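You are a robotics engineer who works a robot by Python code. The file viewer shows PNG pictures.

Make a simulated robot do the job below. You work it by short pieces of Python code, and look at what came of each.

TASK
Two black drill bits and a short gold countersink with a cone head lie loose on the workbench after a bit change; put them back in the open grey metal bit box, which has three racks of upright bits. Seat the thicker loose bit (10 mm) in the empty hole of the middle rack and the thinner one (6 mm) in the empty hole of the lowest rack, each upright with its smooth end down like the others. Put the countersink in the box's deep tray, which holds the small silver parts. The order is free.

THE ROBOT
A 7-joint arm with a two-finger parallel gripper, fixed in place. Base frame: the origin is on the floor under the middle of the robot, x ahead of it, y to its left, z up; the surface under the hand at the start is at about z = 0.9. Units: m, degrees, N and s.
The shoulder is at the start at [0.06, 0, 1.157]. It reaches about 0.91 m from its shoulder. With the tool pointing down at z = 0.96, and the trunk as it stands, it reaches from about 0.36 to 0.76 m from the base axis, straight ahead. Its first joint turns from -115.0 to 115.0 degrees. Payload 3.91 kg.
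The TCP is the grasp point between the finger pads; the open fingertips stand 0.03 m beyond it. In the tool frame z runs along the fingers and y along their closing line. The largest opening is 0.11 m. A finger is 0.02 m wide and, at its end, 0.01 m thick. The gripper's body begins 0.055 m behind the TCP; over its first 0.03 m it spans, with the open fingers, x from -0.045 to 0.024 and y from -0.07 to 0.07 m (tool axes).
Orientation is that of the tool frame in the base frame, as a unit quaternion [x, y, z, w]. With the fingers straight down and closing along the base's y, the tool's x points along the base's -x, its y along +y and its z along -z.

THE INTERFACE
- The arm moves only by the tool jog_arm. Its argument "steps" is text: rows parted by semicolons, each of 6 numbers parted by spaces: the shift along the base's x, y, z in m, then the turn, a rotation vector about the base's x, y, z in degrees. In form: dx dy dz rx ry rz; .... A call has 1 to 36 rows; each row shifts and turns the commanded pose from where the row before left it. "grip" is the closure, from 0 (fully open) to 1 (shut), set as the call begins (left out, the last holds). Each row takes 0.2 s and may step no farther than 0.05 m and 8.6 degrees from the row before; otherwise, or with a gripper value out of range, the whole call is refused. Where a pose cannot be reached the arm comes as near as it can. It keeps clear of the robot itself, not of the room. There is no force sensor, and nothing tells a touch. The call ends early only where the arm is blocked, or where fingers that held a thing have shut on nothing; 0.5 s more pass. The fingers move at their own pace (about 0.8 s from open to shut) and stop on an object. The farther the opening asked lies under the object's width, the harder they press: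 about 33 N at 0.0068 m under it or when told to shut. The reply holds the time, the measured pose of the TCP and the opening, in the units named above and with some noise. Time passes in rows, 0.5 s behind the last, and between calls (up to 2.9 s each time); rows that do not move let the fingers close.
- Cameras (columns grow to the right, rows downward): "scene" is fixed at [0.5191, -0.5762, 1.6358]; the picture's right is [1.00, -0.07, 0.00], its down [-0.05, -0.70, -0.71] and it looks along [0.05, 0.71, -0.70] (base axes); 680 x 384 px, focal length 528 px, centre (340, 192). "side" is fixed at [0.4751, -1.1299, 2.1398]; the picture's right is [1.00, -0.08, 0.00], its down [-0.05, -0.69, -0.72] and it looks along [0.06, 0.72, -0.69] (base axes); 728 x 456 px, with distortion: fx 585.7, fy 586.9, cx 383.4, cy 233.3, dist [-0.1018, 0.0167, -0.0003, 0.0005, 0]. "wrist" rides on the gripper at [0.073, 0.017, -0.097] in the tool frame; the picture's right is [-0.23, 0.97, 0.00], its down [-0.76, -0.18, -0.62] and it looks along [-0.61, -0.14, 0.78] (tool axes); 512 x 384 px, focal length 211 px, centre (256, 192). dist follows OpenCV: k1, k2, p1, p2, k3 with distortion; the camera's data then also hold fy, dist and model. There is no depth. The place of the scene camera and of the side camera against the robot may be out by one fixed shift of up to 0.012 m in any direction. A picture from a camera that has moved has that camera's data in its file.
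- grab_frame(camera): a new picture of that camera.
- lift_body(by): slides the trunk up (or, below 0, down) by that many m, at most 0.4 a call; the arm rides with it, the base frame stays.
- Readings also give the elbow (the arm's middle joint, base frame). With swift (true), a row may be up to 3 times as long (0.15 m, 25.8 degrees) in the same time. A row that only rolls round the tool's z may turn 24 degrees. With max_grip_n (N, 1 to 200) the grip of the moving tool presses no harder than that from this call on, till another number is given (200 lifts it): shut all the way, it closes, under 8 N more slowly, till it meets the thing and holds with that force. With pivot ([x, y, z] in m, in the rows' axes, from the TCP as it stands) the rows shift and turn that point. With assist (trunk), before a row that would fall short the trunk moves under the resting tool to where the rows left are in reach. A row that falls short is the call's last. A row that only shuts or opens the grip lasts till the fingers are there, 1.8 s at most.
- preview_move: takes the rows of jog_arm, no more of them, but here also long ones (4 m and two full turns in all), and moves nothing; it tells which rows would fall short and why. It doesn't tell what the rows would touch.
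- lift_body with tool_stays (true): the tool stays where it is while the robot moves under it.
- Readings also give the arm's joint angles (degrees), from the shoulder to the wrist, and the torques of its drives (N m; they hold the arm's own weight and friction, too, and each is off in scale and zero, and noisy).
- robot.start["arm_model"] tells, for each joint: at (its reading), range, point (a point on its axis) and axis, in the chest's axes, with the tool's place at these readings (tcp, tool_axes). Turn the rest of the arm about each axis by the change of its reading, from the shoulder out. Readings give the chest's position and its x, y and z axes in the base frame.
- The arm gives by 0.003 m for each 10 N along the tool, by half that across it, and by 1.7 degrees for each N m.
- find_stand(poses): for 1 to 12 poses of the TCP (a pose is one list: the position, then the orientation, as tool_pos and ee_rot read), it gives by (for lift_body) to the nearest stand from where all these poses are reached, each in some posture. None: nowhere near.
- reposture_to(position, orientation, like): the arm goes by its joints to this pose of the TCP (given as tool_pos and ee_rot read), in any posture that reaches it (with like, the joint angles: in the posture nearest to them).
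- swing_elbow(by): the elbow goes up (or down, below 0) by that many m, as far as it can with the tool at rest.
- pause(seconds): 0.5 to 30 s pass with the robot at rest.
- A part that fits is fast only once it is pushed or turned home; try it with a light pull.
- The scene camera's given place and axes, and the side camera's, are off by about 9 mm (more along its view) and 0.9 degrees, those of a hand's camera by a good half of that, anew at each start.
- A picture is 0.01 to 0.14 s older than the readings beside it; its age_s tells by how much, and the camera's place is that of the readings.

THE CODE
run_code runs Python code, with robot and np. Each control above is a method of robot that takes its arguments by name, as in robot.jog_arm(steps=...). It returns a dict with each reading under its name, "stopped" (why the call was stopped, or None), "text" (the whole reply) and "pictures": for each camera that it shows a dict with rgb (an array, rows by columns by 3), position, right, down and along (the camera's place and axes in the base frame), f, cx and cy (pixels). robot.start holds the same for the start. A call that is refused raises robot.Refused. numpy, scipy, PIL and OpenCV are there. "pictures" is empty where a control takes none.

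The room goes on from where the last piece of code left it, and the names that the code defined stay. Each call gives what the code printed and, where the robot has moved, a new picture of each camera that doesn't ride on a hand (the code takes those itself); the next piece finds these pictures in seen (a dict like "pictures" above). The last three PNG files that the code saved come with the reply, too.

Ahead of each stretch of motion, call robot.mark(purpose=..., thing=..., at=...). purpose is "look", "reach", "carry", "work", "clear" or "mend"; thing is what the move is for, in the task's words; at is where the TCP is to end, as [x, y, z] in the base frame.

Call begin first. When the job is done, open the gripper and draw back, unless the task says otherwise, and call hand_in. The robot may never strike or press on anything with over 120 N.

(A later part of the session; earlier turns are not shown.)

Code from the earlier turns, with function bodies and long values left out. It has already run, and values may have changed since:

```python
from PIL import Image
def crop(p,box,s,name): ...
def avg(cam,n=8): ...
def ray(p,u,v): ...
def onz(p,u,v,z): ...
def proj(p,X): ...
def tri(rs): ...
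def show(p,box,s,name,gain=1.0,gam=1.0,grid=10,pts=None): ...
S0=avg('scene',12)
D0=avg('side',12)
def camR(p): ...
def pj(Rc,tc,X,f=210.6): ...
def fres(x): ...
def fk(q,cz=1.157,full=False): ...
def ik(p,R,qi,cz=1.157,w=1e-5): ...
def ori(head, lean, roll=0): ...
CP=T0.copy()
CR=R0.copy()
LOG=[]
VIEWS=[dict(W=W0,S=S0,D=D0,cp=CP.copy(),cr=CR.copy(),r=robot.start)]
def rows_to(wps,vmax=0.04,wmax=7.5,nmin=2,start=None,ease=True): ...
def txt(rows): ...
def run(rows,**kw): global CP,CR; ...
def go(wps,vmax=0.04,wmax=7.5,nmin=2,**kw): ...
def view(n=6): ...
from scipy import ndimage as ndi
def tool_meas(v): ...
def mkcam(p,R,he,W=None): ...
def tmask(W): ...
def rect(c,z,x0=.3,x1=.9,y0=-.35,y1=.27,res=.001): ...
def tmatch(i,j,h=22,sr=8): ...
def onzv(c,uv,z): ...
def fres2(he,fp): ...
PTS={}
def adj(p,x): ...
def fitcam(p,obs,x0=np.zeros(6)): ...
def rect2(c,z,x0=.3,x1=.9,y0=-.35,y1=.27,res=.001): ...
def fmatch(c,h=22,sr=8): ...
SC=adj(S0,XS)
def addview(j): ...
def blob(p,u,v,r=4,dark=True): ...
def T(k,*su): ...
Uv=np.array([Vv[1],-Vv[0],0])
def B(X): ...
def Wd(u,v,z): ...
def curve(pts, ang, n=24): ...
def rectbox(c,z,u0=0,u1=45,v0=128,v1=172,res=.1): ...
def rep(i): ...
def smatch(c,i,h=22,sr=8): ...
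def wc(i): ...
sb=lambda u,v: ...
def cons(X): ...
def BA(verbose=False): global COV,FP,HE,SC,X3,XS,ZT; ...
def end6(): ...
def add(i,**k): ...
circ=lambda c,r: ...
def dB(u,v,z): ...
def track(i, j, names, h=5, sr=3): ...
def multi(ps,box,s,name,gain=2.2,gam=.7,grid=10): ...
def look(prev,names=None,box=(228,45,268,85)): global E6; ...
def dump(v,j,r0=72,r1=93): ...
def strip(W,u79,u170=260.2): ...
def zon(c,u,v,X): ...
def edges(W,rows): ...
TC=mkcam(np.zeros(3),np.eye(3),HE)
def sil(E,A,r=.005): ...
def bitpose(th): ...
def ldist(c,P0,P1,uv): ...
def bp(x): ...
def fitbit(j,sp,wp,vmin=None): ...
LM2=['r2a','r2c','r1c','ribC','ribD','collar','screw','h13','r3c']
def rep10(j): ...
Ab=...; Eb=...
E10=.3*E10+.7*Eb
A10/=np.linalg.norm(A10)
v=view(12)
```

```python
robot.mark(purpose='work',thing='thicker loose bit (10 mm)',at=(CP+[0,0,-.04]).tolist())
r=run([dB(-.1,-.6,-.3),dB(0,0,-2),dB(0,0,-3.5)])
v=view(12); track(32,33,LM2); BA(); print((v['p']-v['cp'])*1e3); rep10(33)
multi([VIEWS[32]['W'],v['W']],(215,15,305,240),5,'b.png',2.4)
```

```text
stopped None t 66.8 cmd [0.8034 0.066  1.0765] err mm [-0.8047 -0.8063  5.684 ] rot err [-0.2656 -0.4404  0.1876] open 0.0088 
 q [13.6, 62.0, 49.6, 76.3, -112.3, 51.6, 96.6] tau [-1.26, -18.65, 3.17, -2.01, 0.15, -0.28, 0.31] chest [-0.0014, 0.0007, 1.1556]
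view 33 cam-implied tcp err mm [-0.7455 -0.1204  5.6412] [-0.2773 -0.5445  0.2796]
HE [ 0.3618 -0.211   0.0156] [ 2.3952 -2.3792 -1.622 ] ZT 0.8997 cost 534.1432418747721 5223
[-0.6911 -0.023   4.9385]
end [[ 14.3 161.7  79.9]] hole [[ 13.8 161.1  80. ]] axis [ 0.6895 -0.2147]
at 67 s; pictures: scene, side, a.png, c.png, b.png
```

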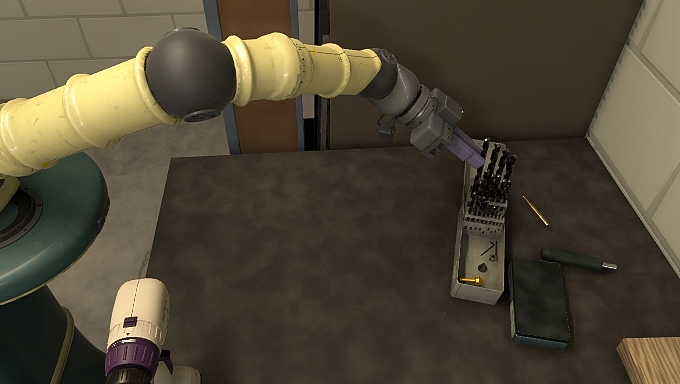

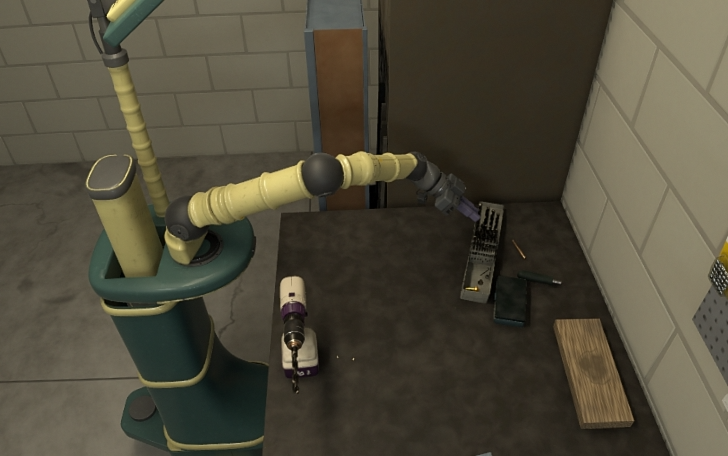

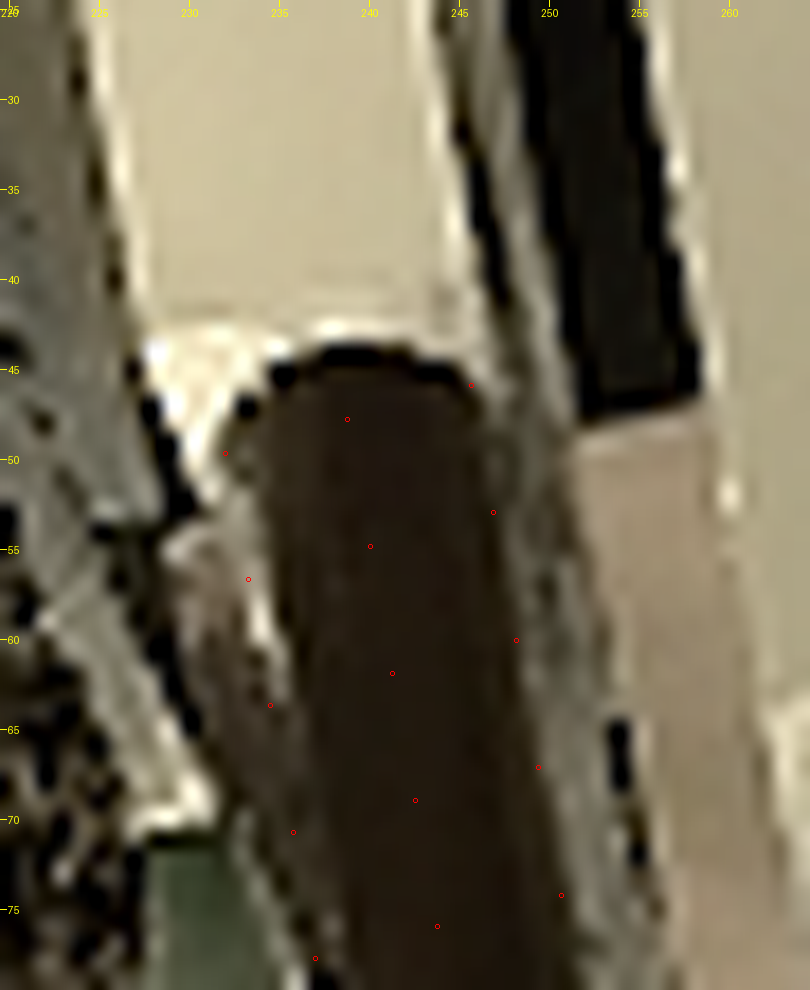

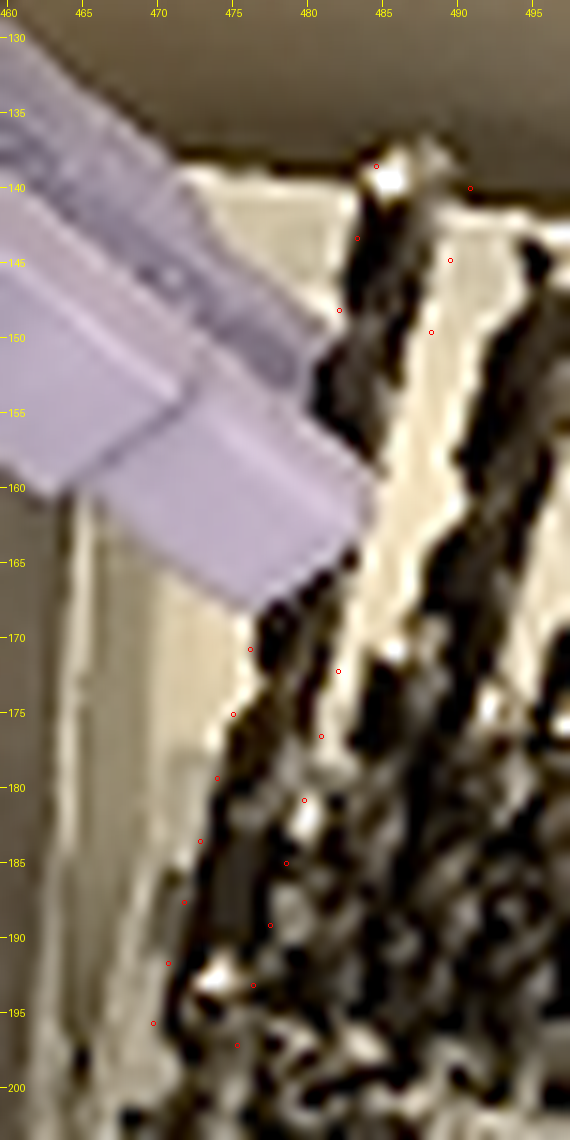

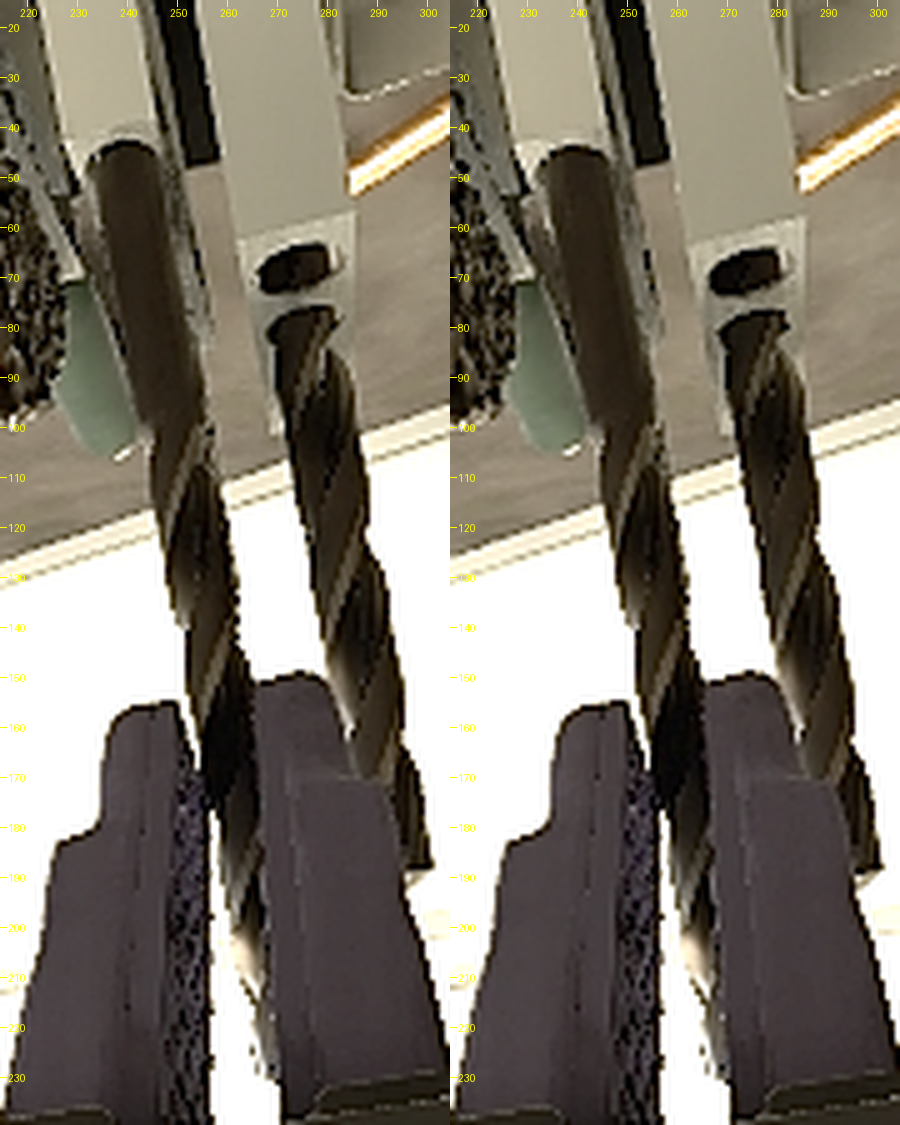

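```python
r=run([dB(0,0,4.6),dB(-.4,-.4,1.0)])
v=view(12); track(32,34,LM2); BA(); print((v['p']-v['cp'])*1e3); rep10(34)
print(proj(wc(34),X3['h10']),proj(TC,E10))
```

```text
stopped None t 67.7 cmd [0.8029 0.0658 1.0821] err mm [ 0.1996 -0.2501 -0.116 ] rot err [-0.2255 -0.1873  0.1867] open 0.0088 
 q [13.7, 61.7, 49.7, 76.3, -111.4, 51.6, 95.9] tau [-0.66, -24.51, 5.17, -3.71, -0.67, 0.07, 0.21] chest [0.0006, -0.0006, 1.1575]
view 34 cam-implied tcp err mm [-1.6968  0.1017  2.5466] [-0.2106 -0.1642  0.3154]
HE [ 0.3627 -0.2137  0.0163] [ 2.3952 -2.374  -1.6422] ZT 0.8997 cost 540.9139553786666 5239
[-1.3852  1.0381  1.4642]
end [[ 12.4 162.   81.9]] hole [[ 13.7 161.   80. ]] axis [ 0.3871 -0.2976]
[[238.4472  46.9051]] [[239.8798  48.0623]]
at 68 s; pictures: scene, side, a.png, c.png
```

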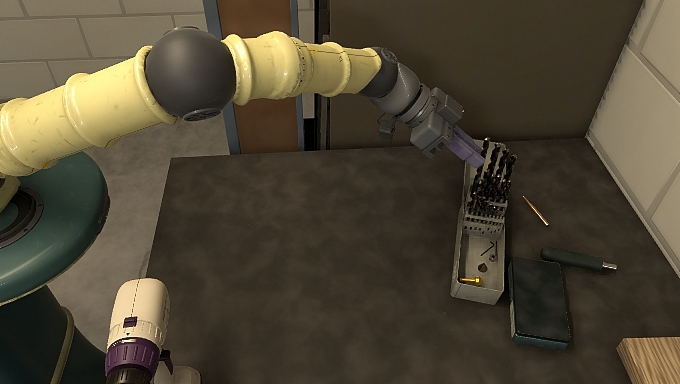

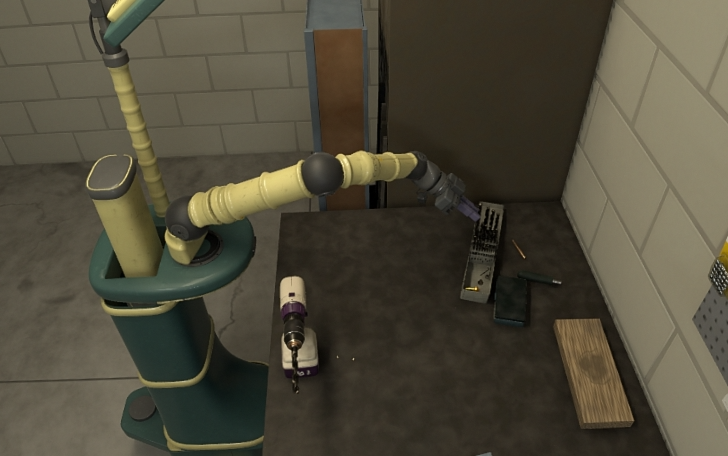

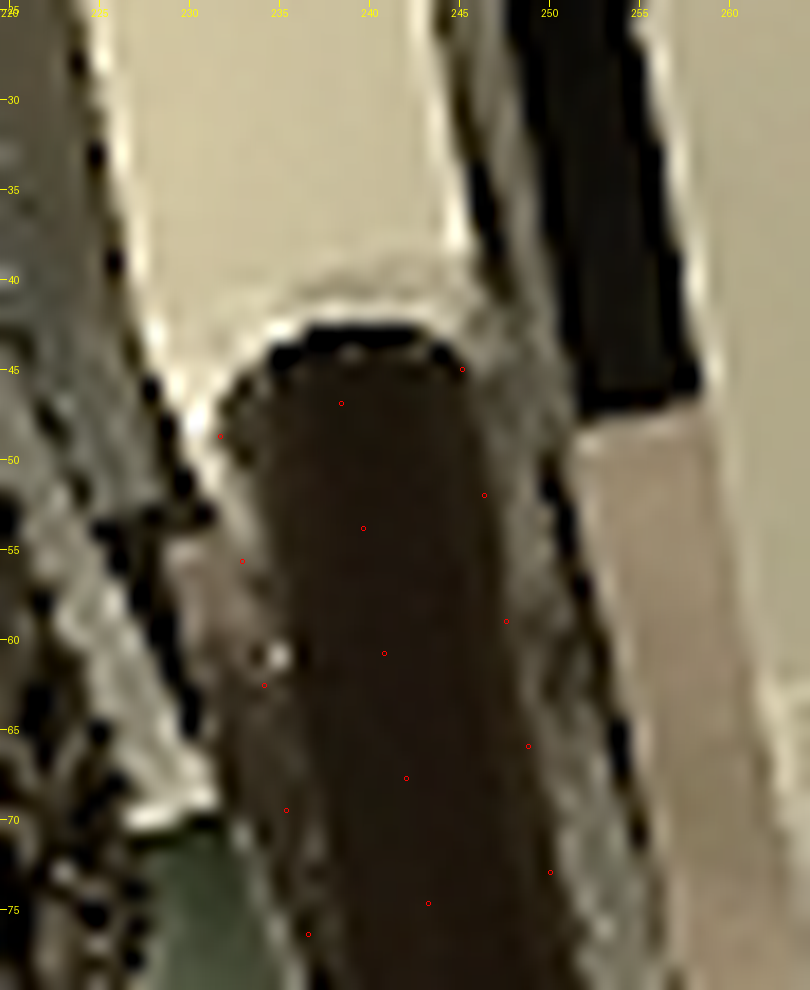

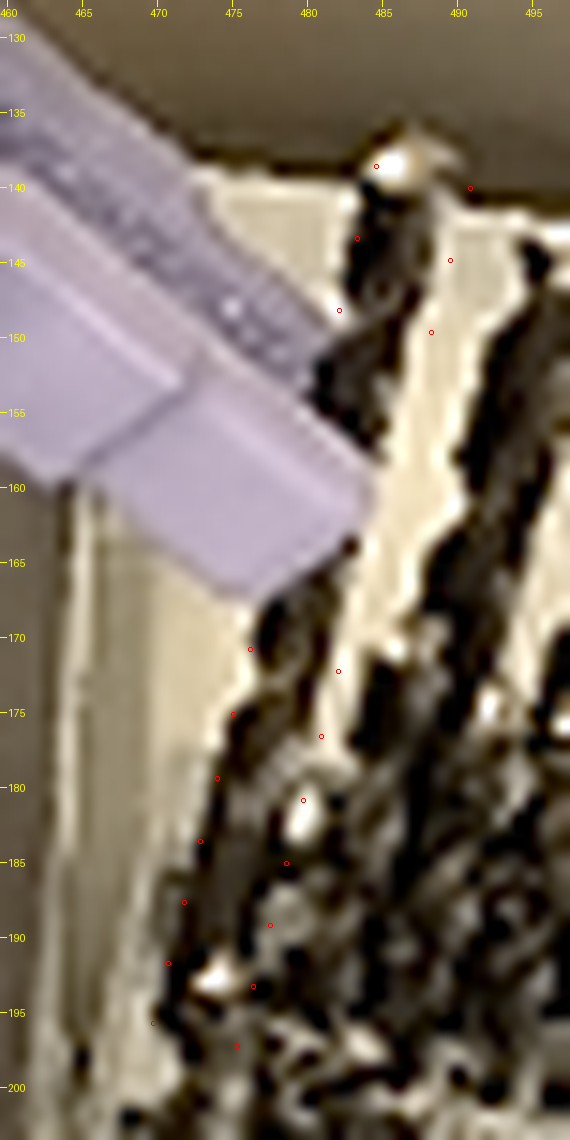

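```python
r=run([dB(.25,-.5,-.3),dB(.2,-.4,-.3)])
v=view(12); track(32,35,LM2); BA(); print((v['p']-v['cp'])*1e3); rep10(35)
print(proj(wc(35),X3['h10']),proj(TC,E10))
```

```text
stopped None t 68.1 cmd [0.803  0.0648 1.0815] err mm [0.251  0.7451 0.584 ] rot err [-0.2255 -0.1873  0.1867] open 0.0088 
 q [13.7, 61.7, 49.7, 76.3, -111.4, 51.6, 95.9] tau [-0.8, -24.36, 5.01, -4.19, -0.76, 0.07, 0.21] chest [0.0008, -0.0006, 1.1575]
view 35 cam-implied tcp err mm [-1.5478  0.9913  3.2165] [-0.2119 -0.1479  0.3125]
HE [ 0.3631 -0.2151  0.0165] [ 2.395  -2.3715 -1.6534] ZT 0.8997 cost 543.3553928833417 5255
[-1.0508  1.2116  1.8245]
end [[ 13.1 161.4  81.7]] hole [[ 13.7 160.9  80.1]] axis [ 0.3991 -0.2307]
[[238.9196  46.4213]] [[239.8798  48.0623]]
at 68 s; pictures: scene, side, a.png, c.png
```

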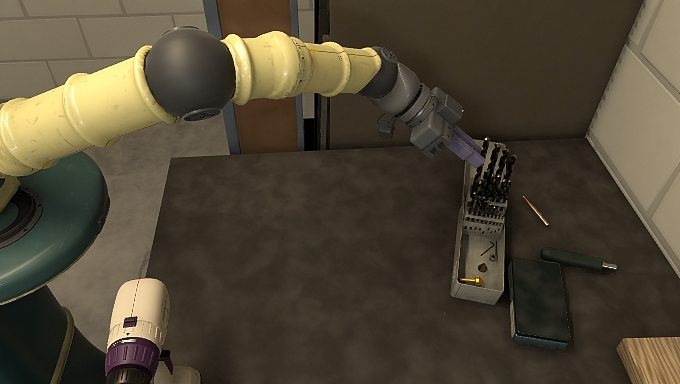

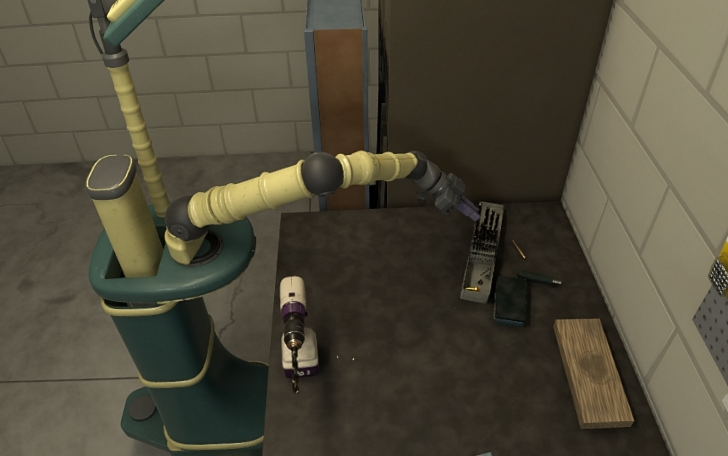

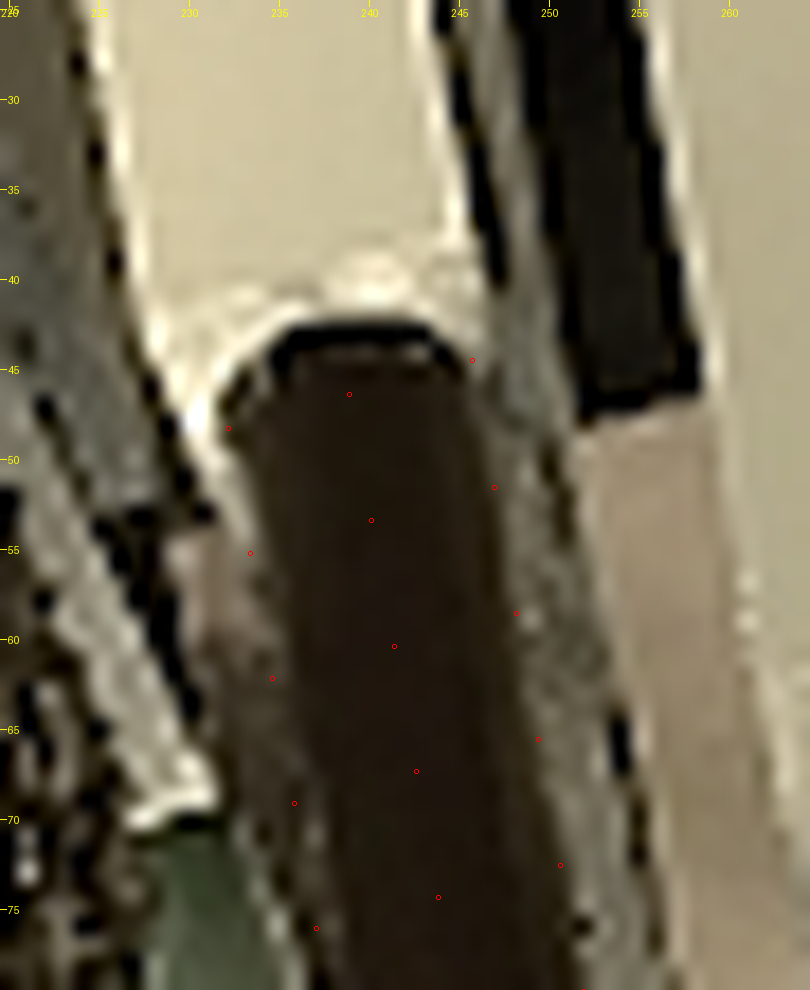

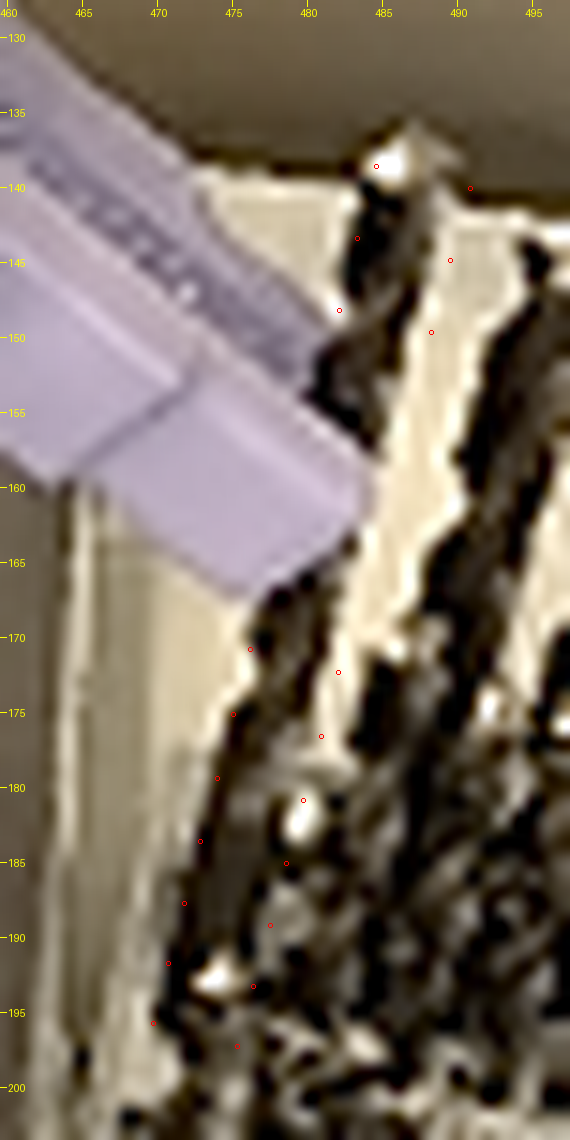

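```python
def settle():
    r=robot.pause(seconds=0.5); LOG.append((CP.copy(),CR.copy(),r)); print(r['time_s'],(np.array(r['tool_pos'])-CP)*1e3,r['joint angles'],r['joint torques'],r['chest position'],r['opening']); return r
settle()
v=view(12); track(32,36,LM2); BA(); print((v['p']-v['cp'])*1e3); rep10(36)
print(proj(wc(36),X3['h10']),proj(TC,E10))
def rackshift(i,j):
    A=ndi.gaussian_filter(VIEWS[i]['W']['rgbf'].mean(2),1).astype(np.float32);Bq=ndi.gaussian_filter(VIEWS[j]['W']['rgbf'].mean(2),1).astype(np.float32)
    o=[]
    for g in (A,Bq):
        c=[]
        for vv in range(18,36):
            d=np.gradient(g[vv]); ul=int(222.3+(vv-18)*.19); ur=int(242.6+(vv-18)*.19)
            a=ul-6+d[ul-6:ul+7].argmax(); b=a+16+d[a+16:a+25].argmin()
            sp=lambda k:k+(d[k-1]-d[k+1])/2/(d[k-1]-2*d[k]+d[k+1])
            c.append((sp(a)+sp(b))/2)
        o.append(np.mean(c))
    return o[1]
print([(j,round(rackshift(32,j),2)) for j in range(30,37)])
```

```text
68.6 [0.351  0.7451 0.484 ] [13.7, 61.7, 49.7, 76.3, -111.4, 51.6, 95.9] [-1.1, -24.29, 5.06, -3.76, -0.77, 0.02, 0.23] [0.0009, -0.0006, 1.1575] 0.0088
view 36 cam-implied tcp err mm [-1.4432  1.001   3.2239] [-0.2137 -0.1509  0.3175]
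HE [ 0.3632 -0.2167  0.0164] [ 2.3951 -2.3674 -1.6579] ZT 0.8998 cost 545.1336830848204 5271
[-0.718   1.2037  1.8321]
end [[ 13.4 161.5  81.7]] hole [[ 13.7 160.9  80.1]] axis [ 0.3746 -0.2287]
[[238.6746  46.2241]] [[239.8798  48.0623]]
[(30, np.float64(238.65)), (31, np.float64(230.39)), (32, np.float64(233.99)), (33, np.float64(233.89)), (34, np.float64(234.04)), (35, np.float64(234.03)), (36, np.float64(233.86))]
at 69 s; pictures: scene, side, a.png, c.png
```

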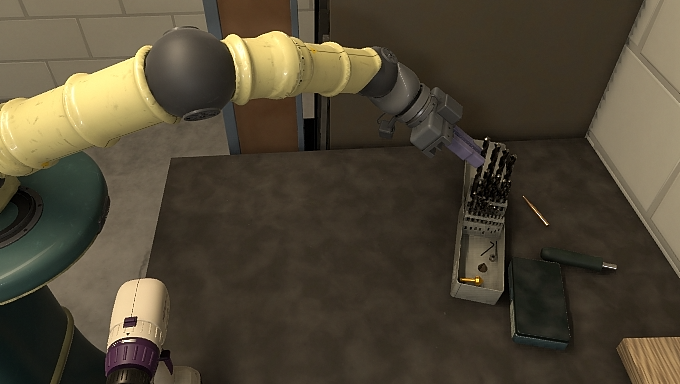

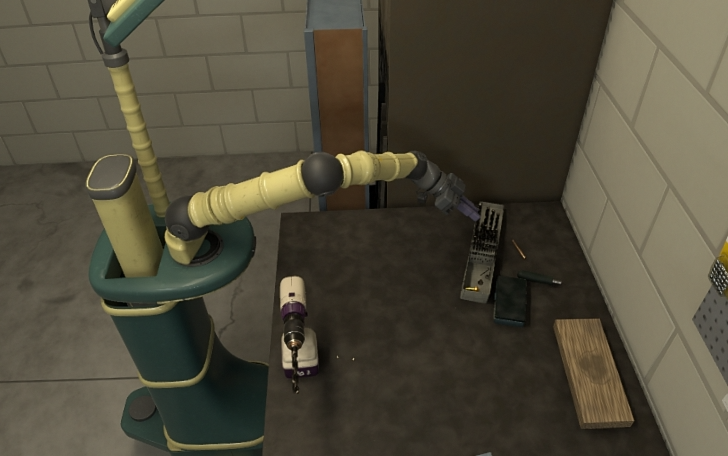

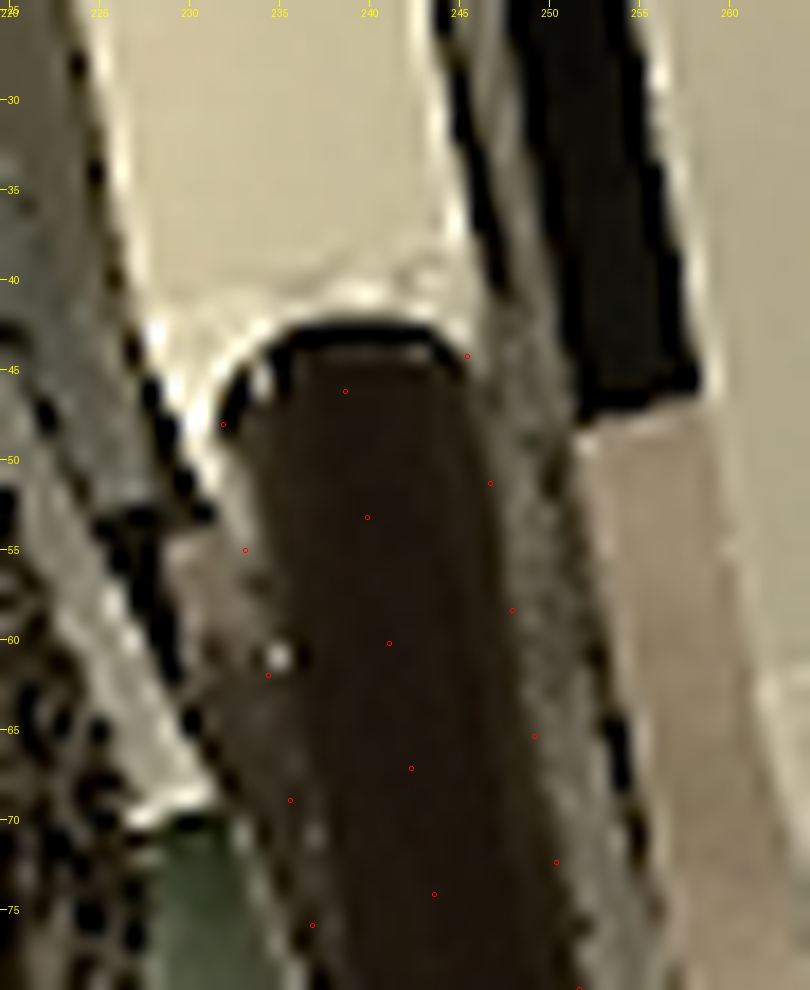

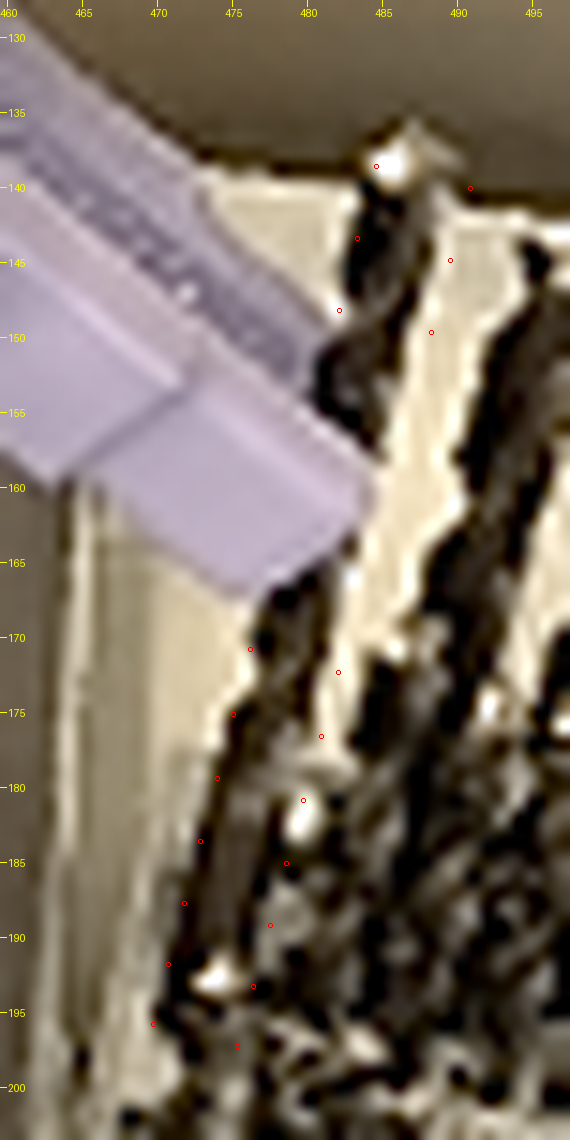

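```python
r=run([dB(0,0,-.7),dB(0,0,-.7),dB(0,0,-.6),np.zeros(6)])
v=view(12); track(32,37,LM2); BA(); print((v['p']-v['cp'])*1e3); rep10(37)
print(proj(wc(37),X3['h10']),proj(TC,E10),rackshift(32,37))
```

```text
stopped None t 70.0 cmd [0.803  0.0648 1.0795] err mm [ 0.351  -0.4549 -0.216 ] rot err [ 0.001  -0.067   0.2956] open 0.0088 
 q [14.3, 62.4, 50.8, 76.1, -112.1, 52.1, 95.5] tau [0.25, -25.07, 5.11, -4.01, -0.77, 0.21, 0.18] chest [0.0015, 0.0004, 1.1557]
view 37 cam-implied tcp err mm [-0.9363  0.3101  2.5225] [-0.1478 -0.234   0.2191]
HE [ 0.3633 -0.2176  0.016 ] [ 2.3976 -2.3654 -1.6726] ZT 0.8998 cost 547.4859183743487 5287
[-0.7182  0.2549  0.9034]
end [[ 13.6 160.8  78.7]] hole [[ 13.7 160.9  80.1]] axis [ 0.3267 -0.1607]
[[240.3748  49.923 ]] [[239.8798  48.0623]] 235.2500895553579
at 70 s; pictures: scene, side, a.png, c.png
```

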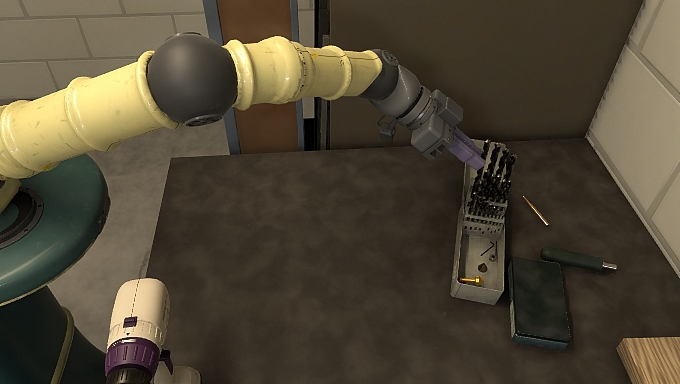

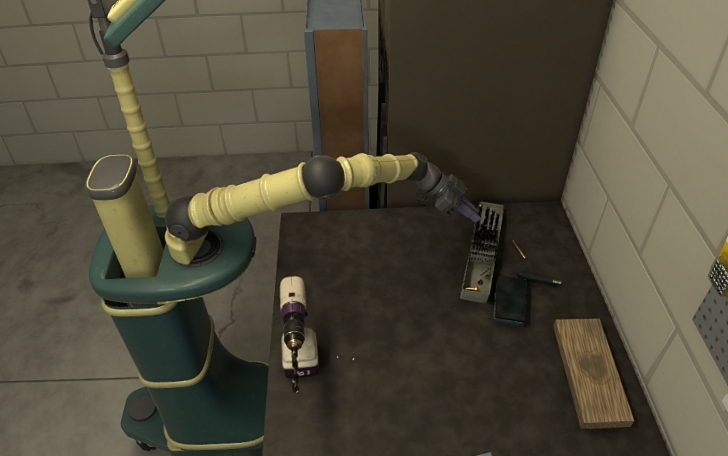

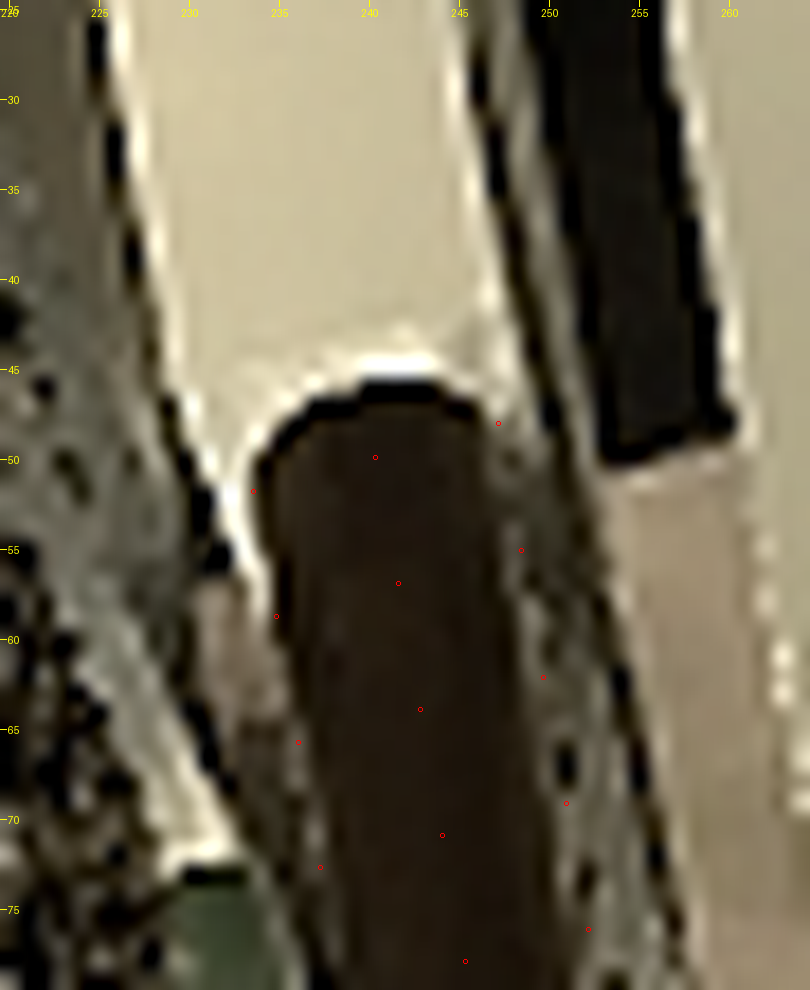

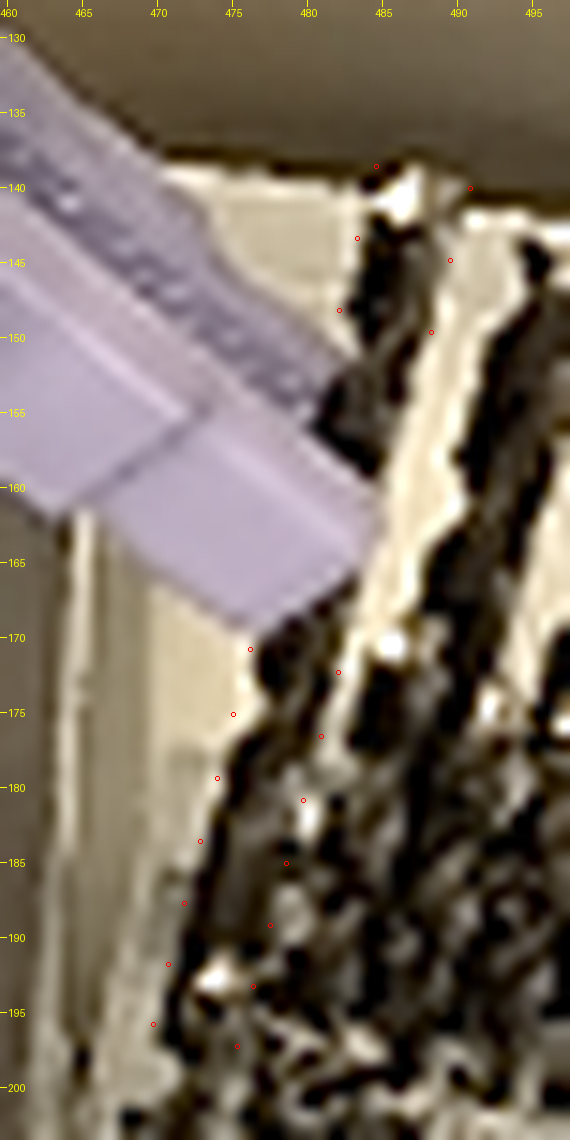

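```python
r=run([dB(0,0,-3),dB(0,0,-6),dB(0,0,-6),dB(0,0,-4),dB(0,0,-3)])
free=(r['tool_pos'][2]-CP[2]<.003) and r['joint torques'][4]<-.4
print('free',free)
if free: r=run([dB(0,0,-5),dB(0,0,-6),dB(0,0,-4)])
v=view(10); v['p'],v['R']=tool_meas(v); print('end',B(v['p']+v['R']@E10))
multi([VIEWS[37]['W'],v['W']],(195,15,315,240),5,'b.png',2.2)
show(v['S'],(450,130,520,225),11,'c.png',1.8,.7)
```

```text
stopped None t 71.3 cmd [0.803  0.0648 1.0575] err mm [0.651  0.3451 1.584 ] rot err [-0.1086 -0.102   0.2292] open 0.0088 
 q [13.8, 63.9, 49.6, 76.5, -114.3, 51.6, 98.1] tau [-0.52, -24.7, 5.18, -3.58, -0.84, 0.09, 0.23] chest [0.0015, 0.0002, 1.1558]
free True
stopped None t 72.4 cmd [0.803  0.0648 1.0425] err mm [0.051  0.2451 0.484 ] rot err [ 0.1954 -0.1505  0.1284] open 0.0087 
 q [13.5, 65.2, 48.8, 76.8, -116.1, 51.1, 100.1] tau [-0.7, -24.39, 4.43, -4.17, -0.74, 0.33, 0.2] chest [-0.001, -0.0006, 1.1551]
view 38 cam-implied tcp err mm [-1.7674 -0.9561  0.8269] [ 0.1034 -0.1501  0.2909]
end [[ 13.8 160.6  41.3]]
at 72 s; pictures: scene, side, b.png, c.png
```

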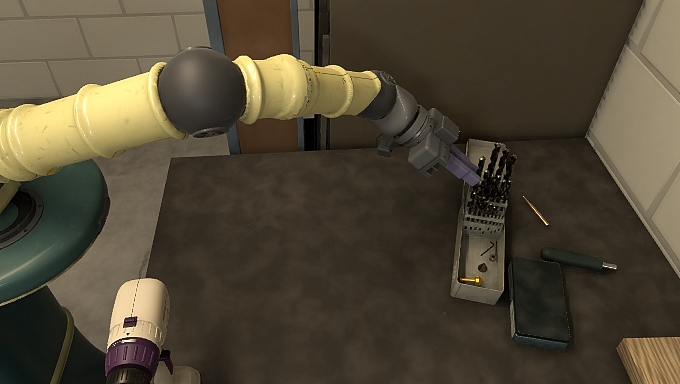

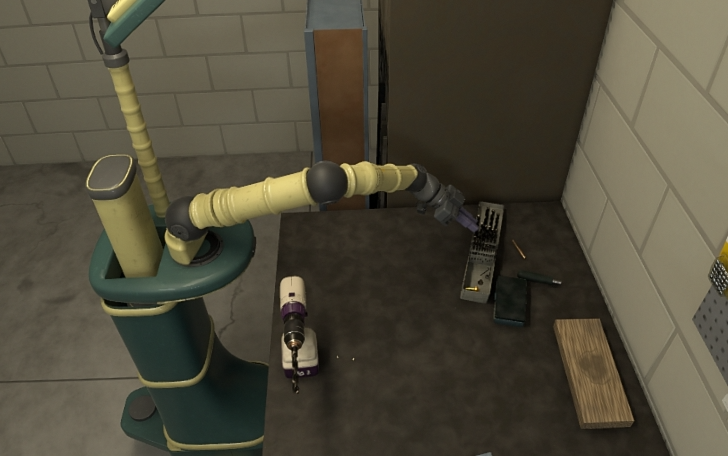

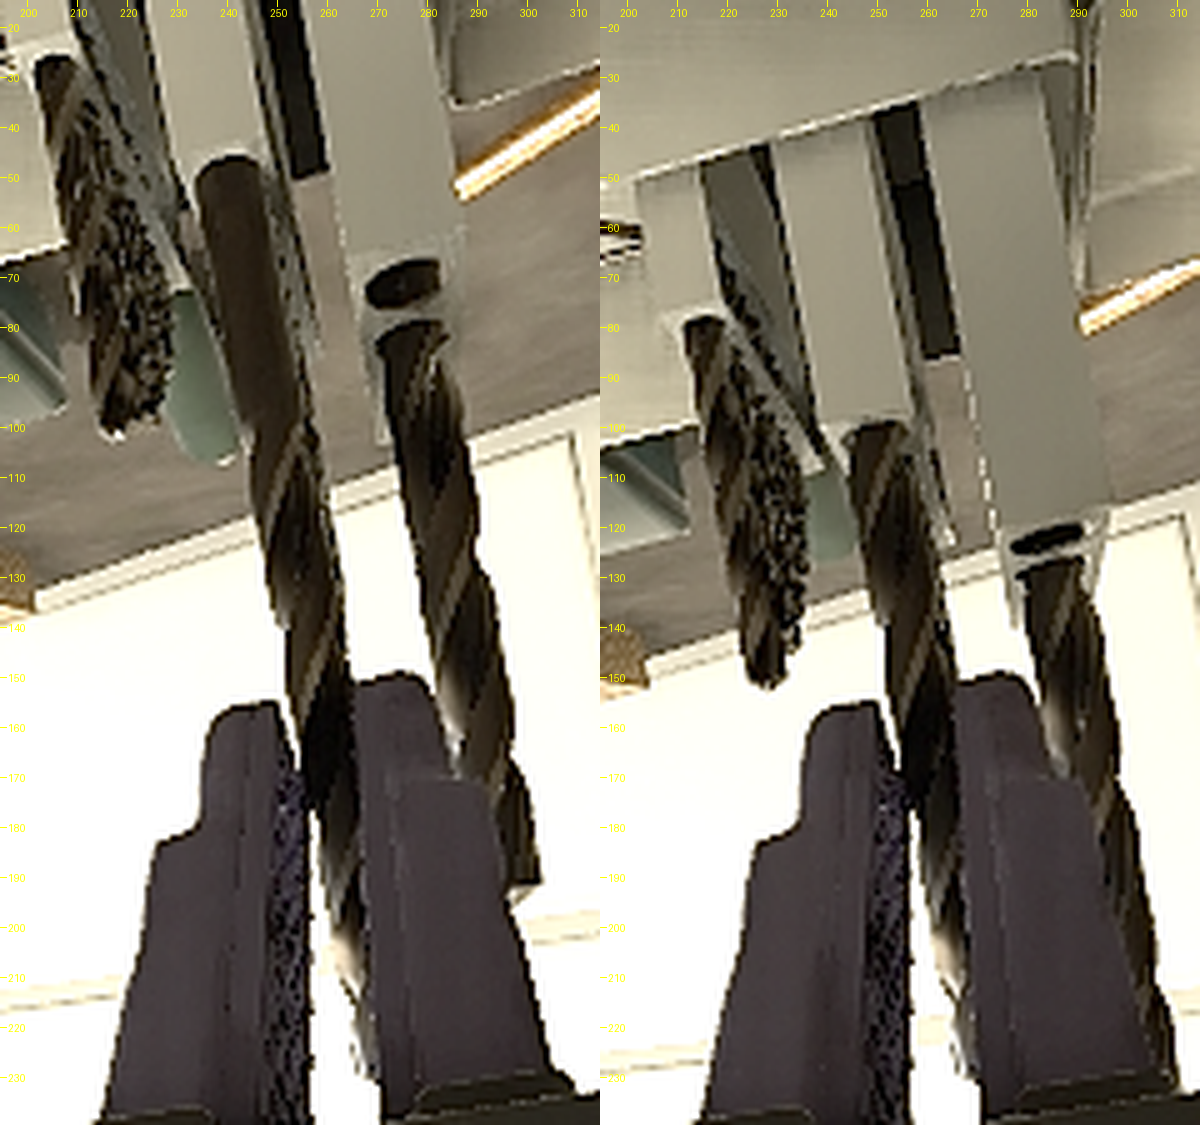

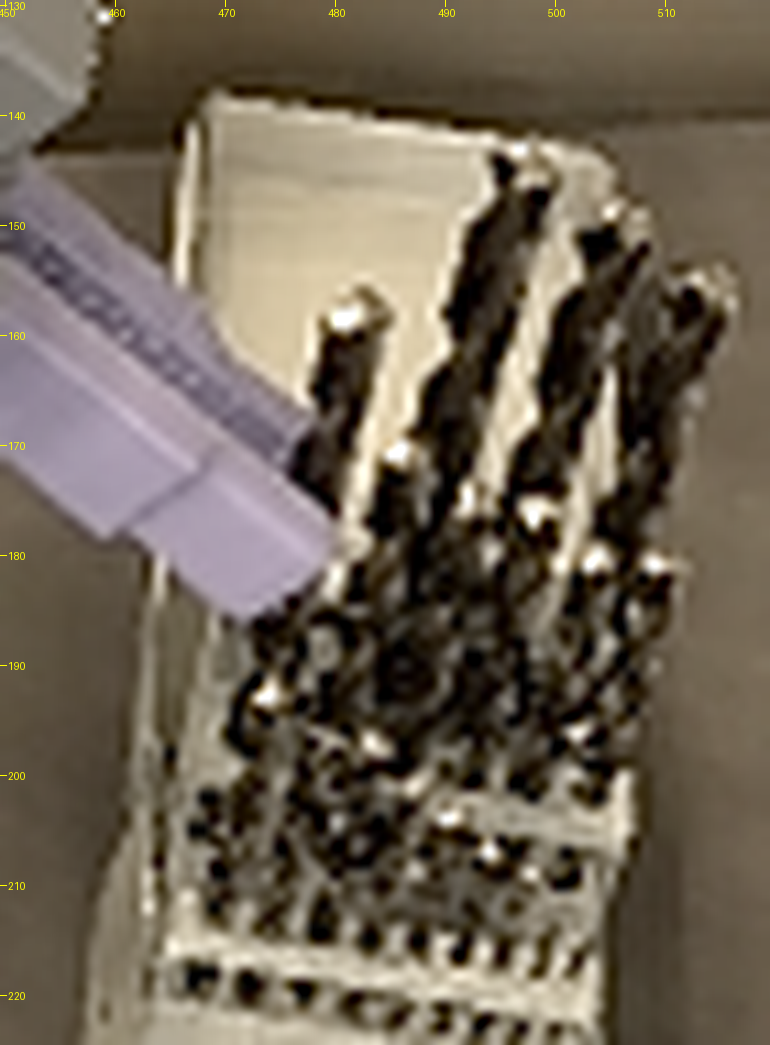

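```python
away=CP-Uv*.14+[0,0,.07]
robot.mark(purpose='clear',thing='thicker loose bit (10 mm)',at=away.tolist())
r=run([np.zeros(6)],grip=0.84)
v=view(10); v['p'],v['R']=tool_meas(v)
multi([VIEWS[38]['W'],v['W']],(195,15,315,240),5,'b.png',2.2)
show(v['S'],(450,130,520,225),11,'c.png',1.8,.7,pts=proj(SC,np.array([Wd(13.7,160.9,155)])))
print(proj(wc(39),Wd(13.7,160.9,155)))
```

```text
stopped None t 73.1 cmd [0.803  0.0648 1.0425] err mm [-0.149  -0.0549  0.684 ] rot err [ 0.1025 -0.0837  0.0934] open 0.0174 
 q [13.7, 65.0, 48.7, 77.0, -116.1, 51.1, 100.2] tau [-0.74, -24.44, 4.69, -3.35, -0.72, 0.14, 0.22] chest [-0.0005, -0.0008, 1.1552]
view 39 cam-implied tcp err mm [-2.0476 -1.2153  1.1076] [ 0.1022 -0.1394  0.3121]
[[269.0859 205.188 ]]
at 73 s; pictures: scene, side, b.png, c.png
```

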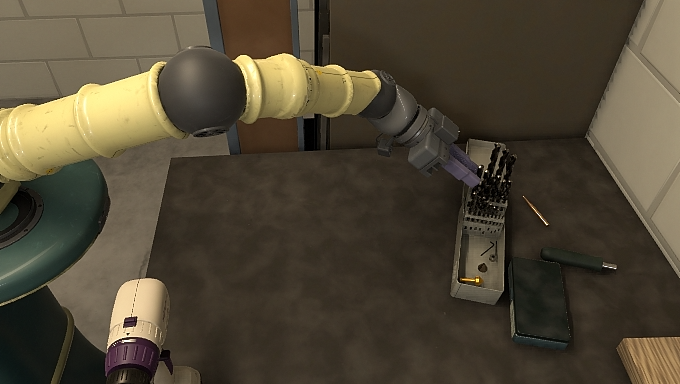

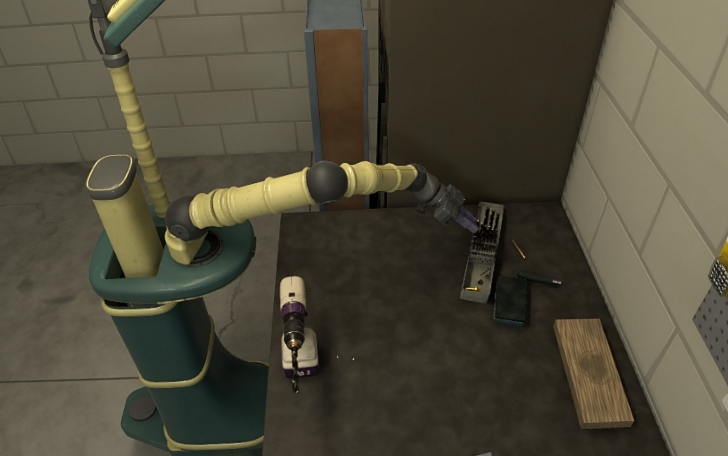

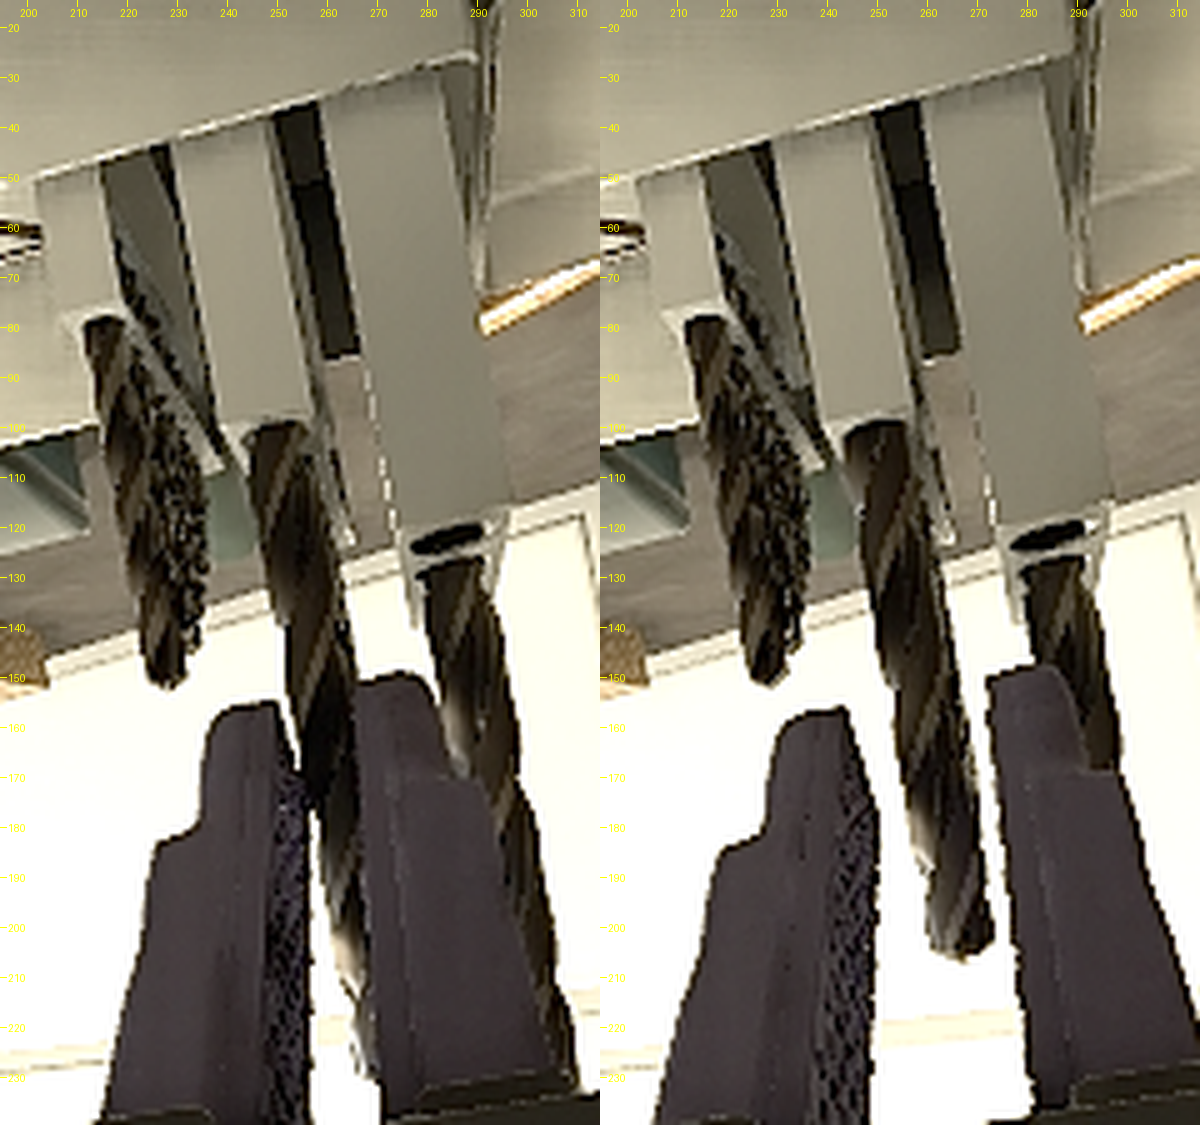

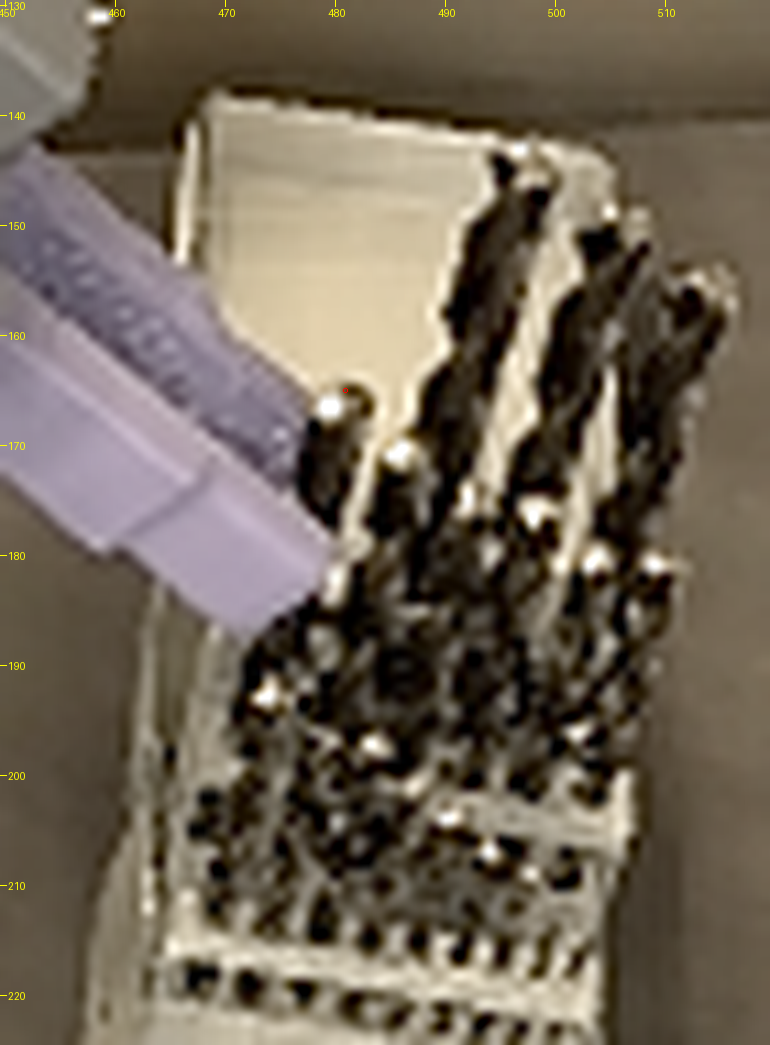

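```python
r=go([(away,CR)],vmax=.03,grip=0.0,max_grip_n=200)
v=view(12); v['p'],v['R']=tool_meas(v)
show(v['W'],(80,0,380,190),4,'a.png',1.6,.75,grid=50)
multi([S0,v['S']],(445,130,560,310),6,'b.png',1.6)
d=np.abs(ndi.gaussian_filter(v['D']['rgbf']-D0['rgbf'],(1,1,0))).max(2); Image.fromarray(np.clip(d*6,0,255).astype(np.uint8)).save('c.png')
```

```text
stopped None t 74.8 cmd [0.67   0.1082 1.1125] err mm [-2.1567  0.012   0.984 ] rot err [ 0.1958 -0.1514 -0.1247] open 0.1101 
 q [17.5, 48.4, 55.8, 106.0, -113.1, 62.4, 115.7] tau [-0.53, -19.94, 4.89, -3.37, -0.65, 0.36, 0.18] chest [-0.0006, -0.0005, 1.1554]
view 40 cam-implied tcp err mm [-2.1402 -1.3432  1.3803] [ 0.2393 -0.1928 -0.0996]
at 75 s; pictures: scene, side, a.png, b.png, c.png
```

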